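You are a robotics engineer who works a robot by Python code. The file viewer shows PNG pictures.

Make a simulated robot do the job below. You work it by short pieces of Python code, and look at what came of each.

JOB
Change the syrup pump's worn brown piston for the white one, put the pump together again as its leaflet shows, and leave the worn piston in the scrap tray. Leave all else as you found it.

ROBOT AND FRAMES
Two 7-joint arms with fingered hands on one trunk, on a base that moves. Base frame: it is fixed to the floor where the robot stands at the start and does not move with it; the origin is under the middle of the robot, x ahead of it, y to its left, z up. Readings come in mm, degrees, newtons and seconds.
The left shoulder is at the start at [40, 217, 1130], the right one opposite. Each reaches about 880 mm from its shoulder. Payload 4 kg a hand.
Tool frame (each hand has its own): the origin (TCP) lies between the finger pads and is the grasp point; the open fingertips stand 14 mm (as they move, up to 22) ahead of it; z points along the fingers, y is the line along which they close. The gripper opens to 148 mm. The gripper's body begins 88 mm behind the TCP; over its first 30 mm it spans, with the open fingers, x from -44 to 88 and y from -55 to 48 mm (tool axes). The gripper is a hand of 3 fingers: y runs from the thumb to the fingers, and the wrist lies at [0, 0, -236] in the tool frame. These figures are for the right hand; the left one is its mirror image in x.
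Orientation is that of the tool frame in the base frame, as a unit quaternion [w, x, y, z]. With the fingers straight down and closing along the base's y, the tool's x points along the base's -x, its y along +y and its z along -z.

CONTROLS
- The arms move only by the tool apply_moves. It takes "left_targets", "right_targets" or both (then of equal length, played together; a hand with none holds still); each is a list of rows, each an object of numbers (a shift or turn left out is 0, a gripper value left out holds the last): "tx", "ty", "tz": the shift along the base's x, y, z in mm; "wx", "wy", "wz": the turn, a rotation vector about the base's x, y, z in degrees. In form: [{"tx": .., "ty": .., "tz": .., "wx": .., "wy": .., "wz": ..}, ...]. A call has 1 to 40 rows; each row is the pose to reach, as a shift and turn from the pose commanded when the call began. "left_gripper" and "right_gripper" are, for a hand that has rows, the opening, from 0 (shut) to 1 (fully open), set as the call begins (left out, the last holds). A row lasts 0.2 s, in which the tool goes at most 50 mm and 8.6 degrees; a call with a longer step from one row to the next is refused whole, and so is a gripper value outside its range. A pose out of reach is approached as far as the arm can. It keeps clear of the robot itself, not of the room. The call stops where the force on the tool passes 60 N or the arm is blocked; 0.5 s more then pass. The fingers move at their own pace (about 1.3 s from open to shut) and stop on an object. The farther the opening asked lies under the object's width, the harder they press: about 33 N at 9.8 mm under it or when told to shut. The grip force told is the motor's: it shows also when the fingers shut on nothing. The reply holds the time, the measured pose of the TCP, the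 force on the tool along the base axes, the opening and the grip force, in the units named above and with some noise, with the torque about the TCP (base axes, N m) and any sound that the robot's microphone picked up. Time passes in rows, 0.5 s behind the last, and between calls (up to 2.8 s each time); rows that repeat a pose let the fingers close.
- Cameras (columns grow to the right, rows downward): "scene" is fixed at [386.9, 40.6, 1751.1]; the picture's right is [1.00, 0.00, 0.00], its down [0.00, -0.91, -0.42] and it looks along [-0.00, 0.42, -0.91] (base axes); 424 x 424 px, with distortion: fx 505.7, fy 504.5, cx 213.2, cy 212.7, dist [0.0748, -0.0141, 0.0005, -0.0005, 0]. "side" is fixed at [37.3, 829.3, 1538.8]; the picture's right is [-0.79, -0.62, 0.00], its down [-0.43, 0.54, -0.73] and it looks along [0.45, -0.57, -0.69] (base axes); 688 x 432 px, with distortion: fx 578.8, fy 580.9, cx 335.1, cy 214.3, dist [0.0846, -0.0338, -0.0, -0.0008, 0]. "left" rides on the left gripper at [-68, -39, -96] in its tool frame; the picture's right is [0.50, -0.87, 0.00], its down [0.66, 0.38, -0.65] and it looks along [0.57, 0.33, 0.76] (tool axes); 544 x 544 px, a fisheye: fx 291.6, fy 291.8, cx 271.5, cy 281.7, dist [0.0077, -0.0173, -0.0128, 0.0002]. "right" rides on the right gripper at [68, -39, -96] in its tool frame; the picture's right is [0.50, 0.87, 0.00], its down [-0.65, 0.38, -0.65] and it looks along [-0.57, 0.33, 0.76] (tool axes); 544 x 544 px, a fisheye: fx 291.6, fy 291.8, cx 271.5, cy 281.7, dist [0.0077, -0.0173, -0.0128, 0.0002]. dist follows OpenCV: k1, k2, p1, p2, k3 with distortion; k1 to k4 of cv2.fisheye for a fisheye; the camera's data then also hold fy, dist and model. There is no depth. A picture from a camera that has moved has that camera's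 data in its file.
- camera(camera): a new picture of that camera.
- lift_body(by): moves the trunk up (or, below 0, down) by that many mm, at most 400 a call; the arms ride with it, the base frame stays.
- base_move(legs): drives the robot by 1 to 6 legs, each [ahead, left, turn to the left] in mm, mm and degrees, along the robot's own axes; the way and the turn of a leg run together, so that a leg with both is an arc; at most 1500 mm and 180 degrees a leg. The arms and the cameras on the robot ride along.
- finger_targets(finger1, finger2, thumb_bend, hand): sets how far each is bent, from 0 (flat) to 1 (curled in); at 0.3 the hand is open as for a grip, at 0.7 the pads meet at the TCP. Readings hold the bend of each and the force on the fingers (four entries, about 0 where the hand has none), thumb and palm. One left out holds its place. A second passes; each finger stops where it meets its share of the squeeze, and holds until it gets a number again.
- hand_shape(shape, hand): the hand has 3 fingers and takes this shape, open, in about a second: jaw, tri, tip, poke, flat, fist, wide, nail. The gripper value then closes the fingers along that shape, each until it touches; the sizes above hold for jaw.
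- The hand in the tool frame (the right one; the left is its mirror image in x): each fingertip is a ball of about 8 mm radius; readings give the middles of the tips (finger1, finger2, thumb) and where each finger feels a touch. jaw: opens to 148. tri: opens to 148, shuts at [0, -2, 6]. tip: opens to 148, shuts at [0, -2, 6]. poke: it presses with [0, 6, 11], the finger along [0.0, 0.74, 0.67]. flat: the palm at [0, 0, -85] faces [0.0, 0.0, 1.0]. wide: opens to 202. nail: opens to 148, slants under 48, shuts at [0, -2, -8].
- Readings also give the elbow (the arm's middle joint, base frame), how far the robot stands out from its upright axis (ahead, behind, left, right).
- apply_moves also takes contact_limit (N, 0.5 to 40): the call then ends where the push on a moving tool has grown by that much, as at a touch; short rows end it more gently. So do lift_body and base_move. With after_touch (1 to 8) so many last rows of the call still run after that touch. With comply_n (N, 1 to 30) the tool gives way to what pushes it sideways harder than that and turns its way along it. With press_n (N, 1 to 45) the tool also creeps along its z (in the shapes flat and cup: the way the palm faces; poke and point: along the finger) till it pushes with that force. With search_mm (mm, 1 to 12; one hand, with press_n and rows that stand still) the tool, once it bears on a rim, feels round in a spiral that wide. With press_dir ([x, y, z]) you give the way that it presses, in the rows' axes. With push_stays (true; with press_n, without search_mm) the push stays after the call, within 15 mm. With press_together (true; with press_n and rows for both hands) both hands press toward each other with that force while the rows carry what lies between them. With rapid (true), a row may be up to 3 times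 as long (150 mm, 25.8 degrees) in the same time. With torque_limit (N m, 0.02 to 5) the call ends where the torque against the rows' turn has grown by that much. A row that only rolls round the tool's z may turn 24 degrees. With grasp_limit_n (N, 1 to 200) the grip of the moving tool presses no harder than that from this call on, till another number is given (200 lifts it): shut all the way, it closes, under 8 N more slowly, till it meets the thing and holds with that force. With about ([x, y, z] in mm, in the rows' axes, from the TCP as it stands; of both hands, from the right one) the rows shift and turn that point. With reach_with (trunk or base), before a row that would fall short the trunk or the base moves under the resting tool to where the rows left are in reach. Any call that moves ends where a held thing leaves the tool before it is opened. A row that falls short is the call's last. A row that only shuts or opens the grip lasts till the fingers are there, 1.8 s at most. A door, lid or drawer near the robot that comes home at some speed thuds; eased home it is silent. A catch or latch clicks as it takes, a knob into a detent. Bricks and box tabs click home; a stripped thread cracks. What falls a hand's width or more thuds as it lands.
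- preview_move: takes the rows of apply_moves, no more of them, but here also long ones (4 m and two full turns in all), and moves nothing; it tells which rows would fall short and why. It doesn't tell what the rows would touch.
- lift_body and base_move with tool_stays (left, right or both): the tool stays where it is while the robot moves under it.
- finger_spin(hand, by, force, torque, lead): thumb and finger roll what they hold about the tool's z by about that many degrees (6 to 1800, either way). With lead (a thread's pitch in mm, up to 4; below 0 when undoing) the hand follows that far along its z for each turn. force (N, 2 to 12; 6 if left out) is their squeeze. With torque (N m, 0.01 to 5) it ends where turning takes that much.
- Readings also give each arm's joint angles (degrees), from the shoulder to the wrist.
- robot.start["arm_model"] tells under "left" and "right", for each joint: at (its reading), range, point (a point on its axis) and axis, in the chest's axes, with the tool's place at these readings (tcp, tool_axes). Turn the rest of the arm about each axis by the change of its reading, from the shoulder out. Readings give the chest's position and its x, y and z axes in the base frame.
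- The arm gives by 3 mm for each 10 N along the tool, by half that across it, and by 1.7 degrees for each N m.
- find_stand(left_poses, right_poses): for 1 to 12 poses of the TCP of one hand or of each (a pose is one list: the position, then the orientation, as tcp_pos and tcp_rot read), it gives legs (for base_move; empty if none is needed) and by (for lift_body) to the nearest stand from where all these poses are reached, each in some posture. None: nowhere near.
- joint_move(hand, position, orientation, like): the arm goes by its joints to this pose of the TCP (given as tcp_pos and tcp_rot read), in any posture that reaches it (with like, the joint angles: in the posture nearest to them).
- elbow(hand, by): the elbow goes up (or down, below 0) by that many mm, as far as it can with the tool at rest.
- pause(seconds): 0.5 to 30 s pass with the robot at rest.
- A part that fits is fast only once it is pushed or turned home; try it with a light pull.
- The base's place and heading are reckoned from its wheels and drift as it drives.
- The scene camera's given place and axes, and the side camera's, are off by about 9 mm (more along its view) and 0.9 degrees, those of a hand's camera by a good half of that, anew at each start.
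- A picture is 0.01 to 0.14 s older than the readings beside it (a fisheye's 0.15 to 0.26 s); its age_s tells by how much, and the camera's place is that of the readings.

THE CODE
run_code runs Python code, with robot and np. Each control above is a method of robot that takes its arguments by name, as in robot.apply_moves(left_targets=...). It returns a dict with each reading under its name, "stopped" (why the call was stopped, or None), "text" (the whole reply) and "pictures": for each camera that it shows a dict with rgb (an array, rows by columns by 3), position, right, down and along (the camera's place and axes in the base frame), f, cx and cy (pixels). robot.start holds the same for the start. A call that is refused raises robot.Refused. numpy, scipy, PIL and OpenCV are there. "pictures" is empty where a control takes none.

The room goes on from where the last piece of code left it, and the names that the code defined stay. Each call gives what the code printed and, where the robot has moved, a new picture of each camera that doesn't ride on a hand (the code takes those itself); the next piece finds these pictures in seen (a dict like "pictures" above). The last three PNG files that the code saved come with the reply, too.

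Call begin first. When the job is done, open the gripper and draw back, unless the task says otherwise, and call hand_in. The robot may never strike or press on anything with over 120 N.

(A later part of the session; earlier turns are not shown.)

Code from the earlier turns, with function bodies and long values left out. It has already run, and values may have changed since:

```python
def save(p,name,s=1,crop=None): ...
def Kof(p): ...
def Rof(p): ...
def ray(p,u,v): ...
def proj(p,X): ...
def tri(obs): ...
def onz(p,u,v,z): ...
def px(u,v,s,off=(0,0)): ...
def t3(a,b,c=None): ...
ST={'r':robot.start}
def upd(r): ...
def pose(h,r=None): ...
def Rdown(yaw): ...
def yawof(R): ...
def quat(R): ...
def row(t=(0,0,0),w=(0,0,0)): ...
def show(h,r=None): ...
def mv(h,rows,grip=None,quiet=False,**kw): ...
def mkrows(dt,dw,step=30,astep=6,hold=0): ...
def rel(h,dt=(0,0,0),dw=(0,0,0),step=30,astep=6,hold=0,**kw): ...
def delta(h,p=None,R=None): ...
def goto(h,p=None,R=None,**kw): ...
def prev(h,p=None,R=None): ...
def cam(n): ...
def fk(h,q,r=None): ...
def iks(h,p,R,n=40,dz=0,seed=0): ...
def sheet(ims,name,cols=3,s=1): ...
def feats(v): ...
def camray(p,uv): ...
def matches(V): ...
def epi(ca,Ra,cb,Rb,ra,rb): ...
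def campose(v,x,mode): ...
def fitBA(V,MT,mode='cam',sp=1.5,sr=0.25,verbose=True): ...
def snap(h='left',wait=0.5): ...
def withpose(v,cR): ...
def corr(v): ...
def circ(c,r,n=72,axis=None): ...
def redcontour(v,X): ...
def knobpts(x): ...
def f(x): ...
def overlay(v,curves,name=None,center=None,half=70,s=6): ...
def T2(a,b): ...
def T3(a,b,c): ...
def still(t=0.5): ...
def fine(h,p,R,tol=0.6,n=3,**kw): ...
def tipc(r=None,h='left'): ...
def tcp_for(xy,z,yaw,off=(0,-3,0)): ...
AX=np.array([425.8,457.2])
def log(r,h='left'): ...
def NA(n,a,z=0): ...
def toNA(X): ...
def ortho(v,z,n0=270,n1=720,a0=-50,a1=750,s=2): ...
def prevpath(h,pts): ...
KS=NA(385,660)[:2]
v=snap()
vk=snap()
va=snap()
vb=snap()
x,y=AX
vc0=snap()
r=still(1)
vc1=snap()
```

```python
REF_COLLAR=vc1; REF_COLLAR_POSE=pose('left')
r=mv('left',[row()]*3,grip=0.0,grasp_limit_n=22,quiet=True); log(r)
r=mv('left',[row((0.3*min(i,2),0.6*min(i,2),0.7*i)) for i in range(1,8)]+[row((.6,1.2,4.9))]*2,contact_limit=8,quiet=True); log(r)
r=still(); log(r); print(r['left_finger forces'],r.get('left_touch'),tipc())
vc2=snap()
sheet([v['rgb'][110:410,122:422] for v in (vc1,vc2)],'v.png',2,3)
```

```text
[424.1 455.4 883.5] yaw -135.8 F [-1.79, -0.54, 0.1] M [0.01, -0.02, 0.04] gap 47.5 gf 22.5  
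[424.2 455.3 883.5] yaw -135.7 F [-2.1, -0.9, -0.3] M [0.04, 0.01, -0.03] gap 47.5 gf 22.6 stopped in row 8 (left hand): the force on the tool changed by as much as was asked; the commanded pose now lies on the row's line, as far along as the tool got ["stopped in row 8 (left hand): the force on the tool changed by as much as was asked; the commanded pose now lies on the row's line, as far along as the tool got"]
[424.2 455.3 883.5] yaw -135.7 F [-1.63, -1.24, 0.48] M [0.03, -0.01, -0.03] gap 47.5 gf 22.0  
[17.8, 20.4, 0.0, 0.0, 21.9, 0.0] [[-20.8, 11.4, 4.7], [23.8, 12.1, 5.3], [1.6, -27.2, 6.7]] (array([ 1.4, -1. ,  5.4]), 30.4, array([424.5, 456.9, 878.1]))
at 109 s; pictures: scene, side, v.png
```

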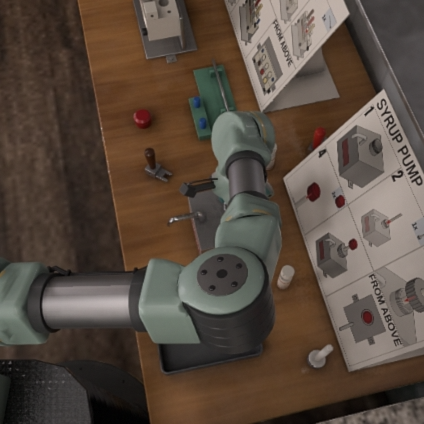

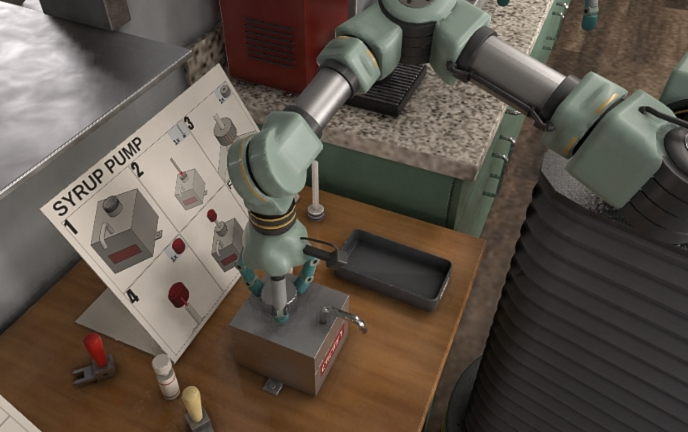

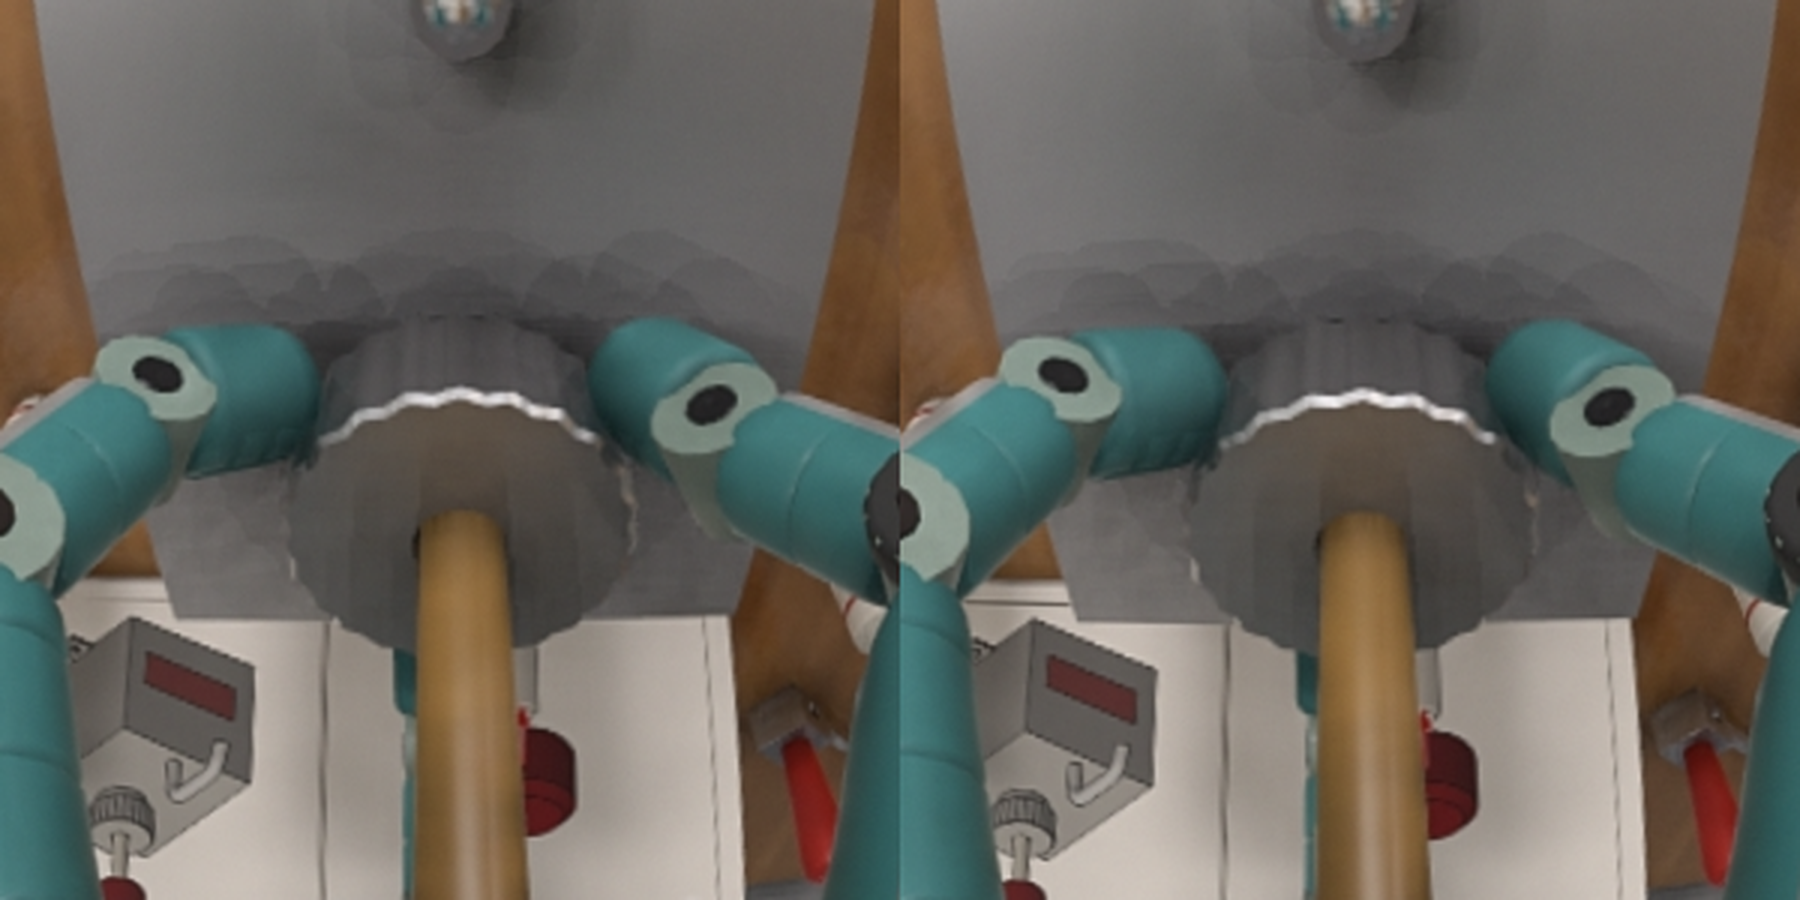

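```python
def log(r,h='left'):
    p,R=pose(h,r); extra=[l for l in r['text'].split('\n') if not l.startswith(('left_','right_','time','trunk','robot x','stands','chest','left joints','right joints','stopped'))]
    print(p,'yaw %.1f'%yawof(R),'F',r.get(h+'_mean force',r[h+'_force']),'M',r[h+'_moment'],'gap',r[h+'_finger_gap'],'gf',r[h+'_finger_force'],(r['stopped'] or '')[:90],extra or '')
r=mv('left',[row()],grip=0.42,quiet=True)
r=mv('left',[row((0.4,1.6,0.3))]*2,quiet=True); log(r)
r=mv('left',[row()],grip=0.0,grasp_limit_n=12,quiet=True)
r=mv('left',[row()]*3,grip=0.0,grasp_limit_n=35,quiet=True); log(r); print(r['left_finger forces'],tipc())
TURN=0
for i in range(4):
    r=mv('left',[row(w=(0,0,2.5)),row(w=(0,0,5)),row(w=(0,0,5))],torque_limit=1.2,quiet=True); log(r); print(r['left_finger forces'],r['left_fingertips'])
    if r['stopped']: break
vc3=snap()
sheet([v['rgb'][110:410,122:422] for v in (vc2,vc3)],'v.png',2,3)
```

```text
[425.3 457.1 883.8] yaw -135.7 F [0.1, 0.3, -0.1] M [0.02, -0.03, 0.0] gap 62.1 gf 0.0  
[423.5 458.  883.8] yaw -135.6 F [-1.67, -0.08, -0.08] M [-0.03, -0.01, 0.12] gap 46.7 gf 33.1  
[26.8, 28.4, 0.0, 0.0, 29.4, 0.0] (array([0.6, 0.9, 5. ]), 30.1, array([424.6, 457.8, 878.8]))
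[425.8 457.5 882.9] yaw -131.0 F [-3.2, -0.6, -0.9] M [0.0, 0.01, -0.19] gap 46.6 gf 33.2  
[33.0, 28.0, 0.0, 0.0, 29.8, 0.0] [[-28.4, 11.5, 4.8], [26.3, 17.0, 5.2], [0.0, -29.2, 5.5]]
[425.9 457.6 882.9] yaw -126.5 F [-2.5, 1.0, 0.1] M [-0.01, 0.02, -0.37] gap 46.5 gf 33.0  
[33.2, 28.0, 0.1, 0.0, 29.0, 0.0] [[-28.4, 11.5, 4.8], [24.8, 17.3, 5.5], [0.0, -29.2, 5.5]]
[424.5 457.7 882.8] yaw -121.3 F [-3.3, -0.3, 0.3] M [0.0, -0.01, -0.32] gap 46.4 gf 33.1  
[31.5, 31.4, 0.1, 0.0, 31.1, 0.0] [[-26.8, 14.1, 4.5], [26.8, 15.9, 5.0], [0.0, -29.2, 5.5]]
[423.3 457.2 883.2] yaw -116.4 F [-4.4, -1.9, -0.1] M [-0.01, -0.04, -0.17] gap 46.4 gf 32.7  
[29.0, 32.8, 0.0, 0.0, 31.5, 0.1] [[-26.1, 15.6, 4.7], [27.9, 15.3, 4.9], [0.0, -29.2, 5.5]]
at 117 s; pictures: scene, side, v.png
```

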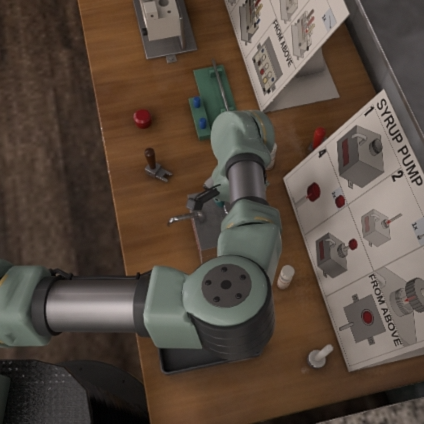

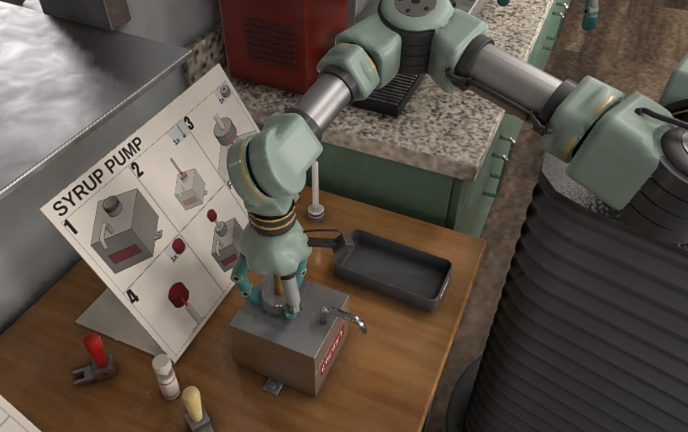

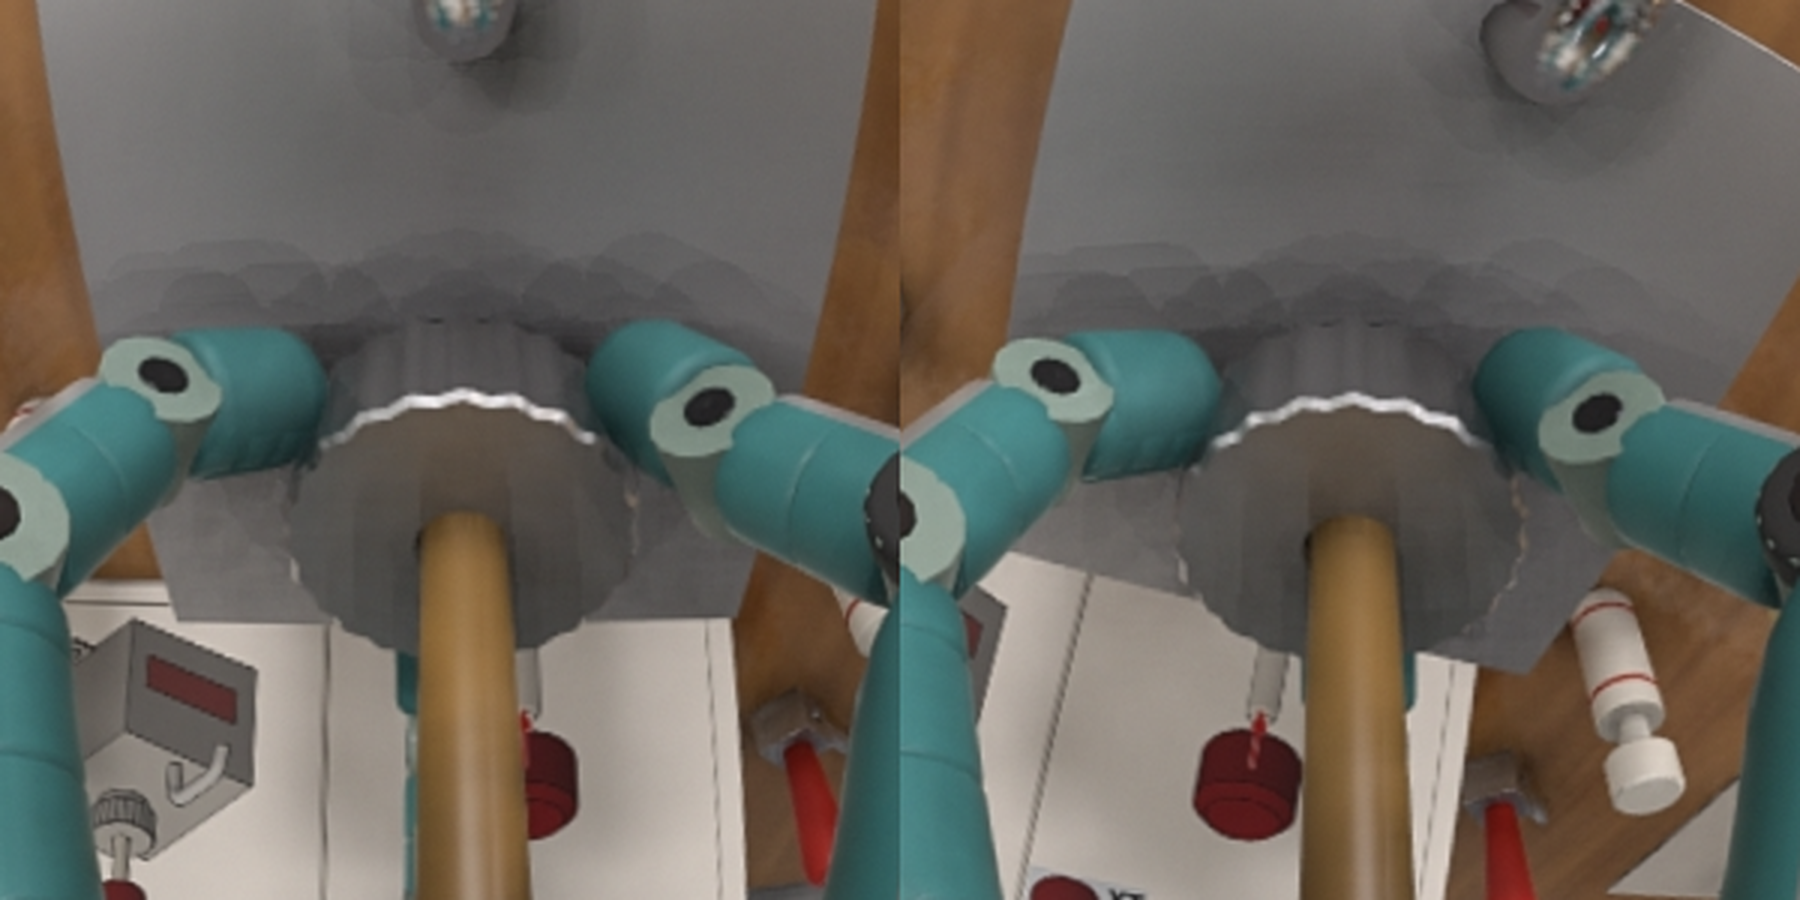

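```python
TURN=20.; CZ=0.
def turnstep(deg,pitch=3.,fz=-2.,tl=1.0,gain=0.2,sub=8.5):
    global TURN,CZ
    r=ST['r']; F=np.array(r.get('left_mean force',r['left_force']))
    d=np.clip(gain*np.r_[F[:2],F[2]-fz],-1.2,1.2); d[2]+=pitch*deg/360
    n=int(np.ceil(abs(deg)/sub)); y0=yawof(pose('left')[1])
    r=mv('left',[row(d*(i+1)/n,(0,0,deg*(i+1)/n)) for i in range(n)],torque_limit=tl,quiet=True)
    st=r['stopped']; M=r['left_moment']
    dy=(yawof(pose('left')[1])-y0+180)%360-180
    TURN+=deg if not st else dy; CZ+=d[2]
    print('T%.0f cz%.1f'%(TURN,CZ),end=' '); log(r)
    r2=still(); r2['stopped']=st
    return r2
r=mv('left',[row()]*3,grip=0.0,grasp_limit_n=22,quiet=True); log(r)
for i in range(4):
    r=turnstep(25)
    if r['stopped']: break
print(r['left_joint angles'],r['left_elbow'],r['left_mean force'])
vc4=snap()
sheet([v['rgb'][110:410,122:422] for v in (vc3,vc4)],'v.png',2,3)
```

```text
[423.2 457.1 883.4] yaw -116.2 F [-4.22, -2.24, 0.25] M [-0.01, -0.01, -0.18] gap 46.9 gf 22.2  
T45 cz0.7 [422.9 454.2 884.4] yaw -91.0 F [-3.1, -4.3, 0.6] M [0.04, -0.02, -0.03] gap 46.9 gf 22.0  
T70 cz1.3 [423.1 453.9 884.5] yaw -65.7 F [1.4, -3.2, 0.5] M [0.04, -0.05, -0.01] gap 46.4 gf 22.6  
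T95 cz1.8 [423.8 453.8 884.6] yaw -41.0 F [1.2, -3.5, -0.3] M [-0.03, 0.0, -0.04] gap 45.8 gf 22.5  
T120 cz2.4 [425.6 453.8 884.9] yaw -15.7 F [2.6, 0.2, -1.8] M [0.03, 0.0, -0.06] gap 45.5 gf 21.9  
[87.4, -11.3, 88.8, 104.5, 56.9, 111.2, 124.9] [404.7, 175.4, 1121.8] [3.37, -0.66, -2.1]
at 125 s; pictures: scene, side, v.png
```

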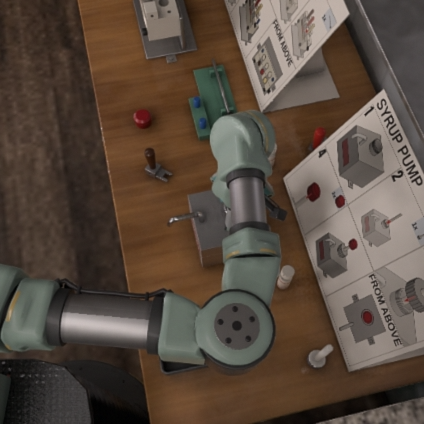

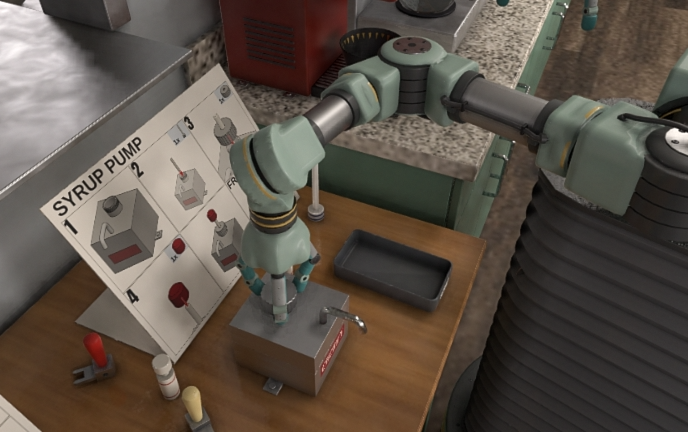

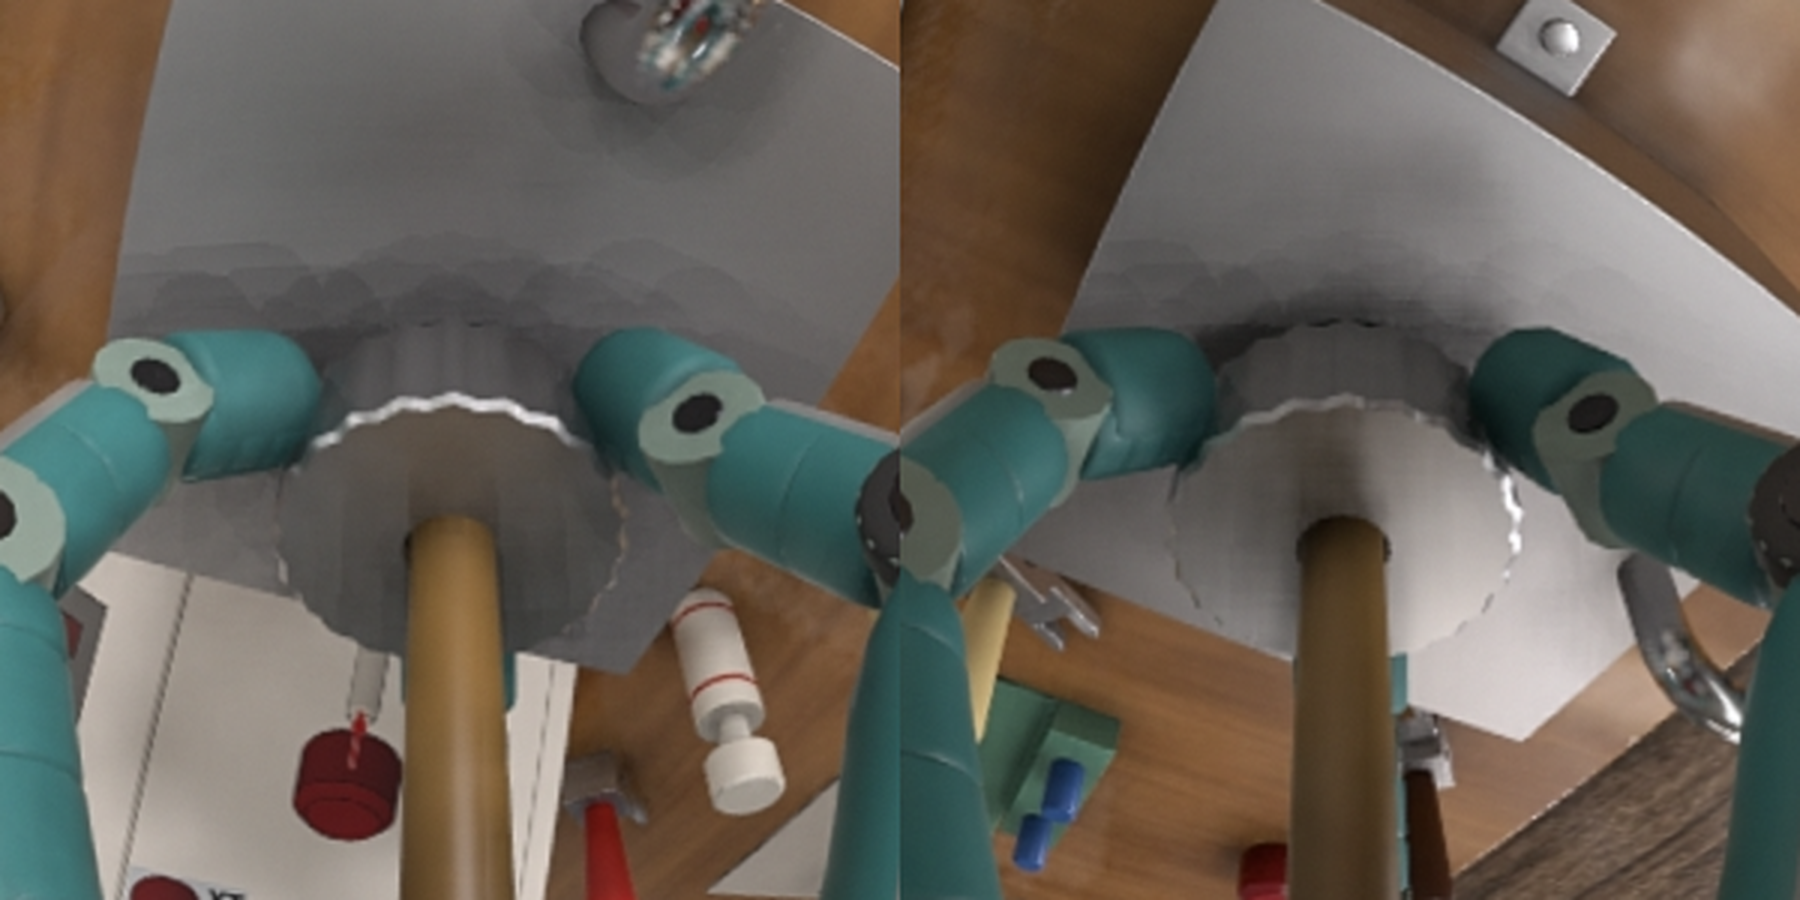

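```python
def regrip(back,shift=(0,0,0),g=20,center=True):
    r=mv('left',[row()],grip=0.44,quiet=True)
    n=int(np.ceil(abs(back)/12)); s=np.array(shift,float)
    r=mv('left',[row(s*(i+1)/n,(0,0,back*(i+1)/n)) for i in range(n)]+[row(s,(0,0,back))],quiet=True); log(r)
    if r['stopped']: return r
    r=mv('left',[row()],grip=0.0,grasp_limit_n=8,quiet=True); r=still(); c=tipc(); print('centre',c,r['left_mean force'])
    off=pose('left')[1].apply(np.r_[c[0][:2],0])
    if center and np.linalg.norm(off)>1.2:
        mv('left',[row()],grip=0.40,quiet=True); mv('left',[row((off[0],off[1],0))]*2,quiet=True)
        r=mv('left',[row()],grip=0.0,grasp_limit_n=8,quiet=True); r=still(); print('centre',tipc(),r['left_mean force'])
    r=mv('left',[row()]*3,grip=0.0,grasp_limit_n=g,quiet=True); log(r)
    return r
r=regrip(-180,(0.5,2,-0.3))
for i in range(6):
    r=turnstep(30)
    if r['stopped']: break
print(r['left_joint angles'],r['left_elbow'],r['left_mean force'])
vc5=snap()
sheet([v['rgb'][110:410,122:422] for v in (vc4,vc5)],'v.png',2,3)
```

```text
[425.  458.7 887.4] yaw 164.3 F [-0.1, 0.4, -0.8] M [-0.02, 0.02, 0.01] gap 64.9 gf 0.1  
centre (array([0.4, 0.7, 5.9]), 31.5, array([425.5, 457.1, 880. ])) [-0.21, 0.34, -0.19]
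[425.4 457.9 885.7] yaw 164.5 F [-0.34, 0.23, 0.0] M [0.01, -0.03, 0.01] gap 47.2 gf 20.5  
T150 cz3.1 [425.4 457.6 886. ] yaw -165.9 F [2.1, 0.6, -2.5] M [0.02, -0.01, -0.02] gap 46.8 gf 20.0  
T180 cz3.1 [425.1 457.3 886.3] yaw -135.7 F [-0.3, -0.8, -3.3] M [-0.02, -0.06, -0.03] gap 47.2 gf 19.6  
T210 cz3.1 [424.2 456.7 886.4] yaw -105.8 F [-2.5, -1.6, 0.6] M [0.06, -0.02, -0.01] gap 46.7 gf 20.1  
T240 cz3.8 [424.3 456.4 886.7] yaw -75.8 F [-0.1, 1.9, -2.2] M [0.05, -0.02, -0.05] gap 46.6 gf 19.9  
T270 cz4.0 [424.7 456.4 886.9] yaw -45.5 F [1.6, -0.3, -2.4] M [-0.02, -0.06, -0.05] gap 46.6 gf 20.1  
T300 cz4.1 [426.6 455.4 888.2] yaw -15.9 F [1.6, 0.9, -2.9] M [0.0, -0.01, -0.04] gap 46.6 gf 20.0  
[86.4, -11.2, 87.5, 104.2, 56.5, 112.7, 124.3] [403.2, 175.3, 1112.5] [2.51, 0.04, -2.04]
at 143 s; pictures: scene, side, v.png
```

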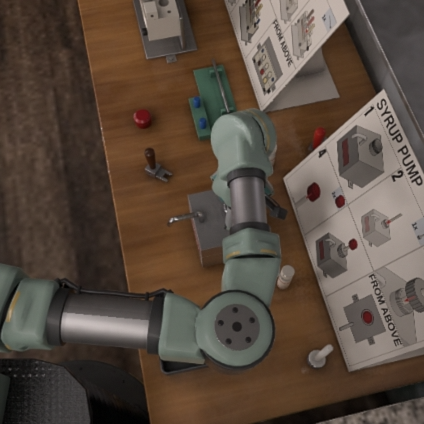

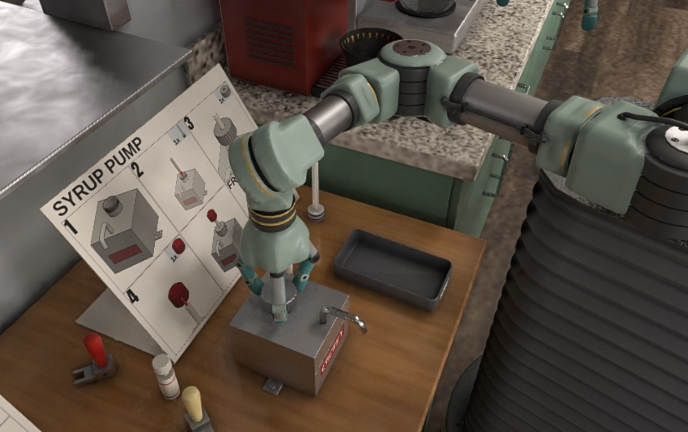

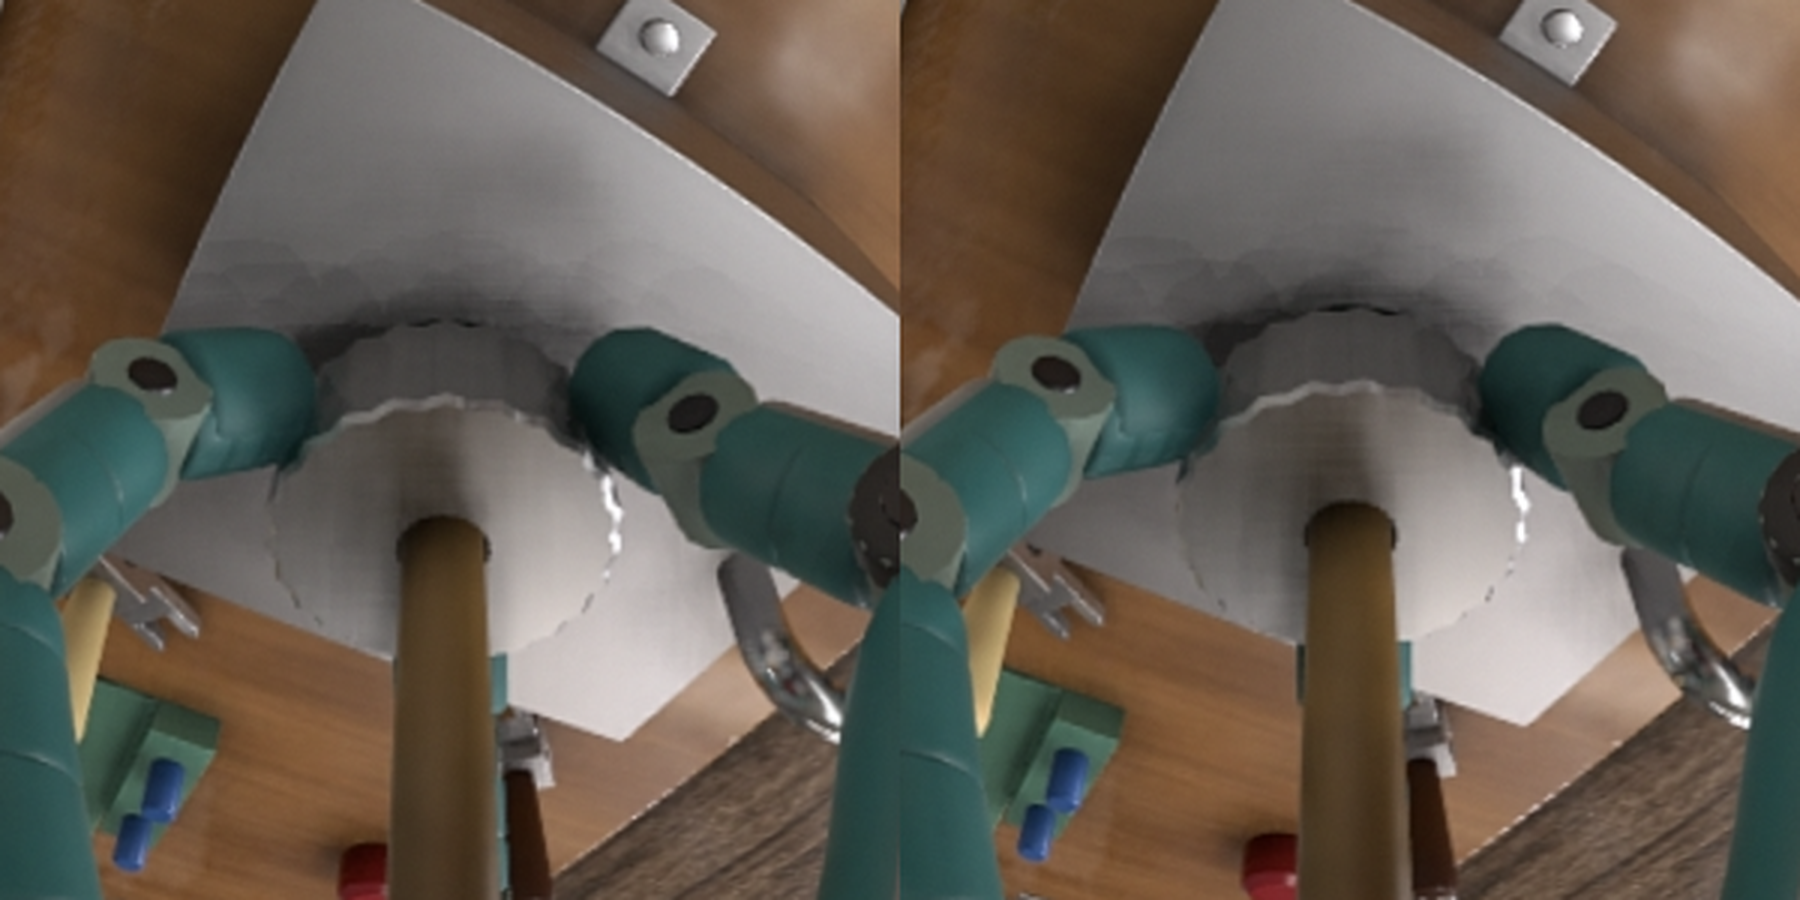

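```python
r=regrip(-180,(-0.3,0.8,-1.0))
for i in range(6):
    r=turnstep(30,fz=-2.5)
    if r['stopped']: break
print(r['left_joint angles'],r['left_elbow'],r['left_mean force'])
vc6=snap()
sheet([v['rgb'][110:410,122:422] for v in (vc5,vc6)],'v.png',2,3)
```

```text
[423.6 457.3 888.7] yaw 164.1 F [-0.8, -0.6, -0.6] M [0.02, 0.0, 0.0] gap 65.0 gf 0.0  
centre (array([2. , 0.2, 5.9]), 31.3, array([424.9, 456.2, 881.7])) [-0.51, -0.41, 0.16]
centre (array([0.3, 0.2, 5.8]), 31.0, array([425.9, 456.8, 881.3])) [-0.63, 0.58, -0.34]
[425.8 457.  886.8] yaw 164.4 F [-0.39, 0.3, -0.06] M [-0.02, 0.02, 0.04] gap 47.2 gf 19.5  
T330 cz4.9 [426.1 457.  886.9] yaw -165.8 F [1.3, 1.0, -0.3] M [-0.02, 0.02, -0.01] gap 47.2 gf 19.6  
T360 cz5.7 [426.1 456.2 887.6] yaw -135.8 F [-1.7, -0.1, 0.4] M [0.01, 0.01, -0.02] gap 47.2 gf 20.8  
T390 cz6.4 [425.8 456.2 887.8] yaw -105.8 F [0.1, 2.4, 0.1] M [0.05, 0.0, -0.05] gap 47.2 gf 20.1  
T420 cz7.2 [426.  457.1 888.7] yaw -75.8 F [0.7, -1.0, -3.2] M [-0.01, -0.01, -0.05] gap 46.7 gf 19.8  
T450 cz7.4 [426.2 457.4 889. ] yaw -45.6 F [-2.7, -2.2, -3.3] M [0.0, 0.0, -0.04] gap 46.6 gf 20.1  
T480 cz7.4 [425.7 457.9 888.8] yaw -15.7 F [-1.2, 1.3, -4.8] M [0.0, 0.01, -0.06] gap 46.6 gf 19.8  
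[86.6, -10.8, 87.4, 104.0, 56.1, 113.1, 124.0] [403.4, 179.0, 1114.9] [-1.63, 1.5, -5.02]
at 166 s; pictures: scene, side, v.png
```

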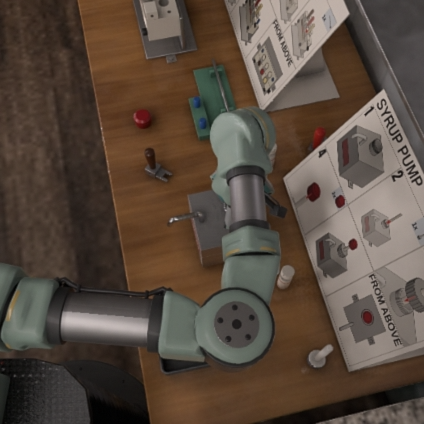

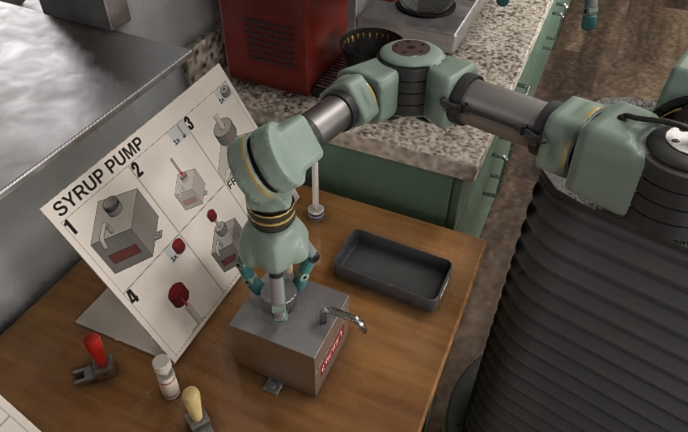

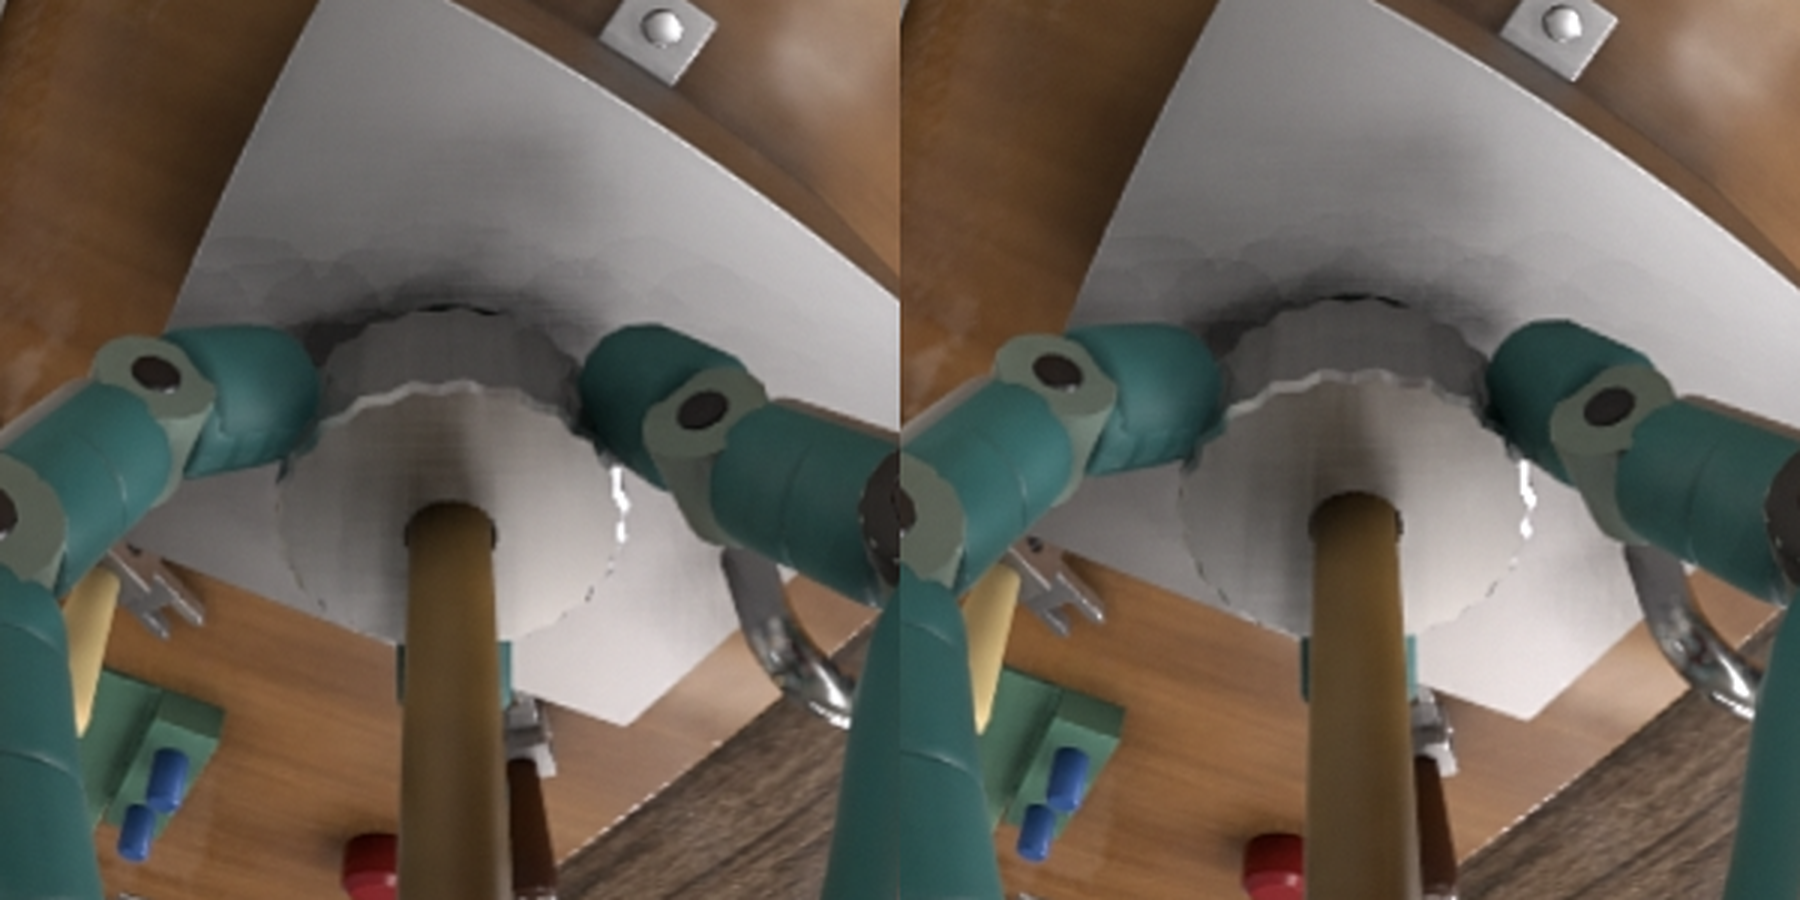

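```python
r=regrip(-180,(0,0,-3.0))
for i in range(6):
    r=turnstep(30,fz=-2.5)
    if r['stopped']: break
print(r['left_joint angles'],r['left_elbow'],r['left_mean force'])
vc7=snap()
sheet([v['rgb'][110:410,122:422] for v in (vc6,vc7)],'v.png',2,3)
```

```text
[424.4 457.5 887.9] yaw 164.1 F [0.4, 0.5, -0.8] M [0.01, 0.01, 0.01] gap 65.0 gf 0.0  
centre (array([0. , 1.2, 5.6]), 31.3, array([424. , 456.3, 882.1])) [0.04, 0.43, 0.11]
[424.2 457.5 887.5] yaw 164.6 F [0.1, 0.77, 0.24] M [0.05, -0.01, 0.03] gap 46.5 gf 20.3  
T510 cz8.2 [424.6 456.6 887.7] yaw -165.5 F [-0.7, 3.5, -2.3] M [0.05, -0.04, -0.05] gap 46.4 gf 19.8  
T540 cz8.6 [424.1 456.5 887.9] yaw -135.4 F [-1.6, -2.5, -2.4] M [0.04, 0.05, -0.05] gap 46.3 gf 20.3  
T570 cz8.9 [423.3 456.1 888.2] yaw -105.6 F [-1.0, -1.6, -2.5] M [-0.01, 0.0, -0.06] gap 46.4 gf 20.6  
T600 cz9.3 [424.6 456.3 887.9] yaw -75.8 F [1.9, 0.3, -2.6] M [0.0, 0.02, -0.05] gap 46.5 gf 20.2  
T630 cz9.6 [425.1 456.2 888.1] yaw -45.8 F [1.5, -1.1, -3.4] M [0.01, -0.01, -0.06] gap 46.5 gf 19.8  
T660 cz9.7 [426.  456.6 887.3] yaw -15.9 F [1.4, 0.0, -1.9] M [-0.01, -0.03, -0.02] gap 46.5 gf 20.1  
[86.6, -11.0, 87.0, 104.1, 55.6, 113.7, 123.7] [402.0, 174.2, 1114.0] [2.45, -0.39, -1.62]
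at 185 s; pictures: scene, side, v.png
```

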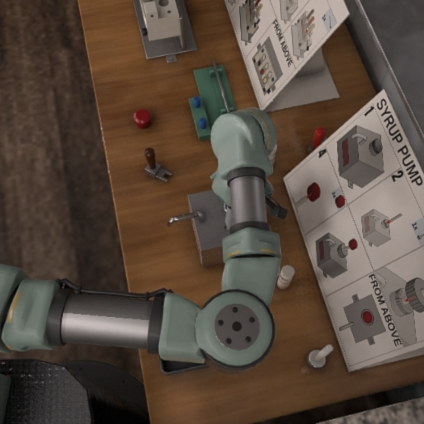

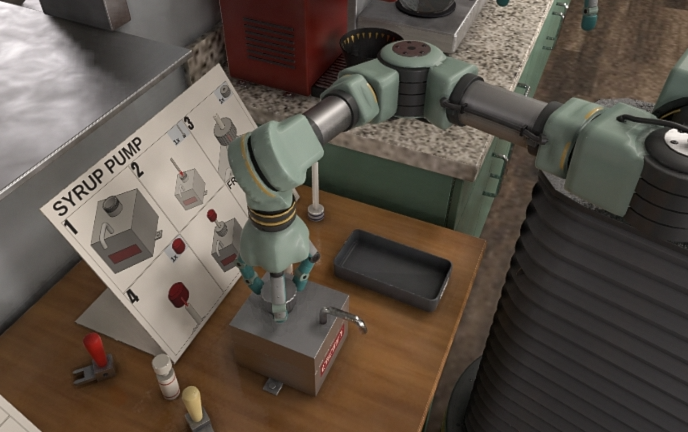

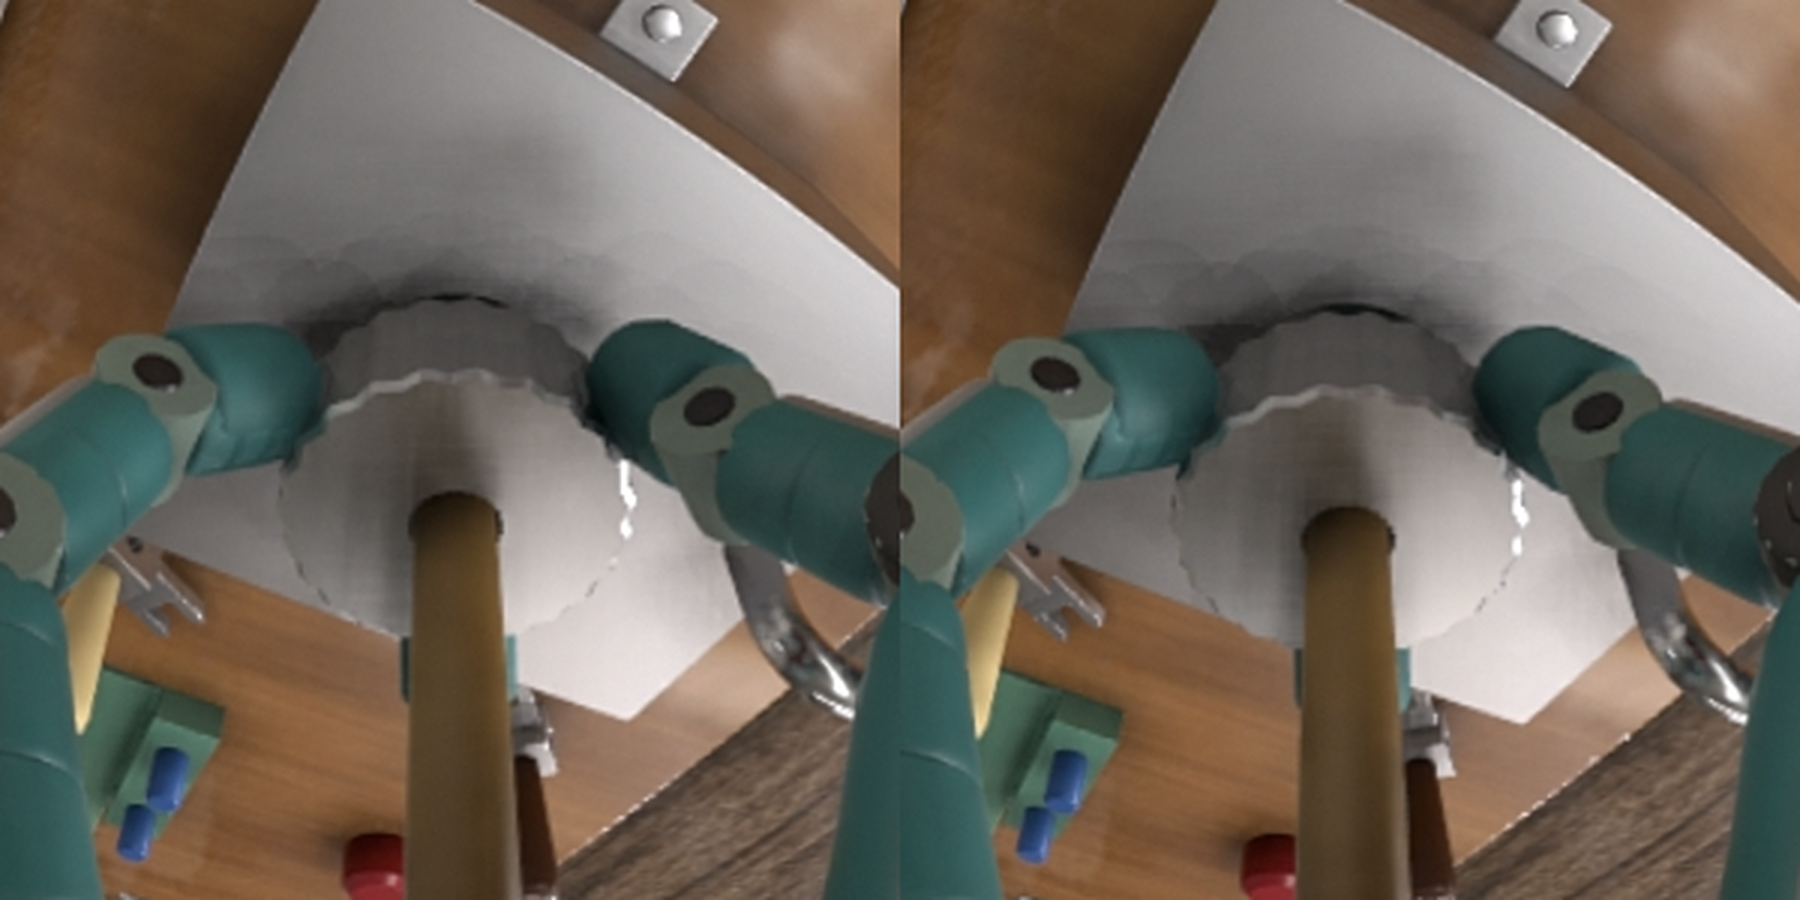

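```python
r=regrip(-180,(0,0.5,-1.5))
free=0
for i in range(6):
    r=turnstep(30,fz=-2.5)
    if r['stopped']: break
print(r['left_joint angles'],r['left_elbow'],r['left_mean force'])
vc8=snap()
sheet([v['rgb'][110:410,122:422] for v in (vc7,vc8)],'v.png',2,3)
```

```text
[425.  458.3 888.1] yaw 164.3 F [-0.3, 0.1, -0.2] M [-0.02, -0.03, -0.01] gap 64.8 gf 0.0  
centre (array([1.1, 1.2, 6.1]), 30.2, array([425.6, 456.6, 881.7])) [-0.92, 0.23, 0.1]
centre (array([-0.6, -1.2,  5.4]), 30.8, array([425.3, 457. , 881.9])) [-0.14, 0.78, -0.15]
[426.7 455.8 887.7] yaw 164.5 F [0.01, 1.02, 0.3] M [0.04, -0.02, 0.02] gap 46.8 gf 20.8  
T690 cz10.6 [426.8 456.3 887.3] yaw -166.0 F [-0.1, 2.1, -1.0] M [0.06, 0.0, -0.04] gap 46.8 gf 20.2  
T720 cz11.1 [426.1 455.9 888.2] yaw -135.7 F [2.4, 3.7, -3.2] M [0.05, -0.05, -0.03] gap 46.7 gf 20.2  
T750 cz11.2 [426.  456.3 888.5] yaw -105.8 F [-2.0, 1.9, -4.3] M [0.03, -0.09, -0.06] gap 46.6 gf 20.1  
T780 cz11.3 [426.1 457.5 888.2] yaw -75.8 F [-1.5, 1.6, -0.9] M [0.09, -0.05, -0.02] gap 46.6 gf 19.7  
T810 cz11.7 [425.7 457.6 888.7] yaw -45.8 F [-2.4, -0.3, -5.0] M [0.04, -0.01, -0.02] gap 46.6 gf 19.5  
T840 cz11.6 [423.9 457.  889.3] yaw -15.9 F [-4.6, -0.3, -1.5] M [0.05, 0.05, -0.05] gap 46.3 gf 19.7  
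[86.2, -11.0, 85.9, 103.9, 55.2, 114.7, 123.7] [401.8, 176.8, 1107.0] [-4.6, -0.54, -2.22]
at 208 s; pictures: scene, side, v.png
```

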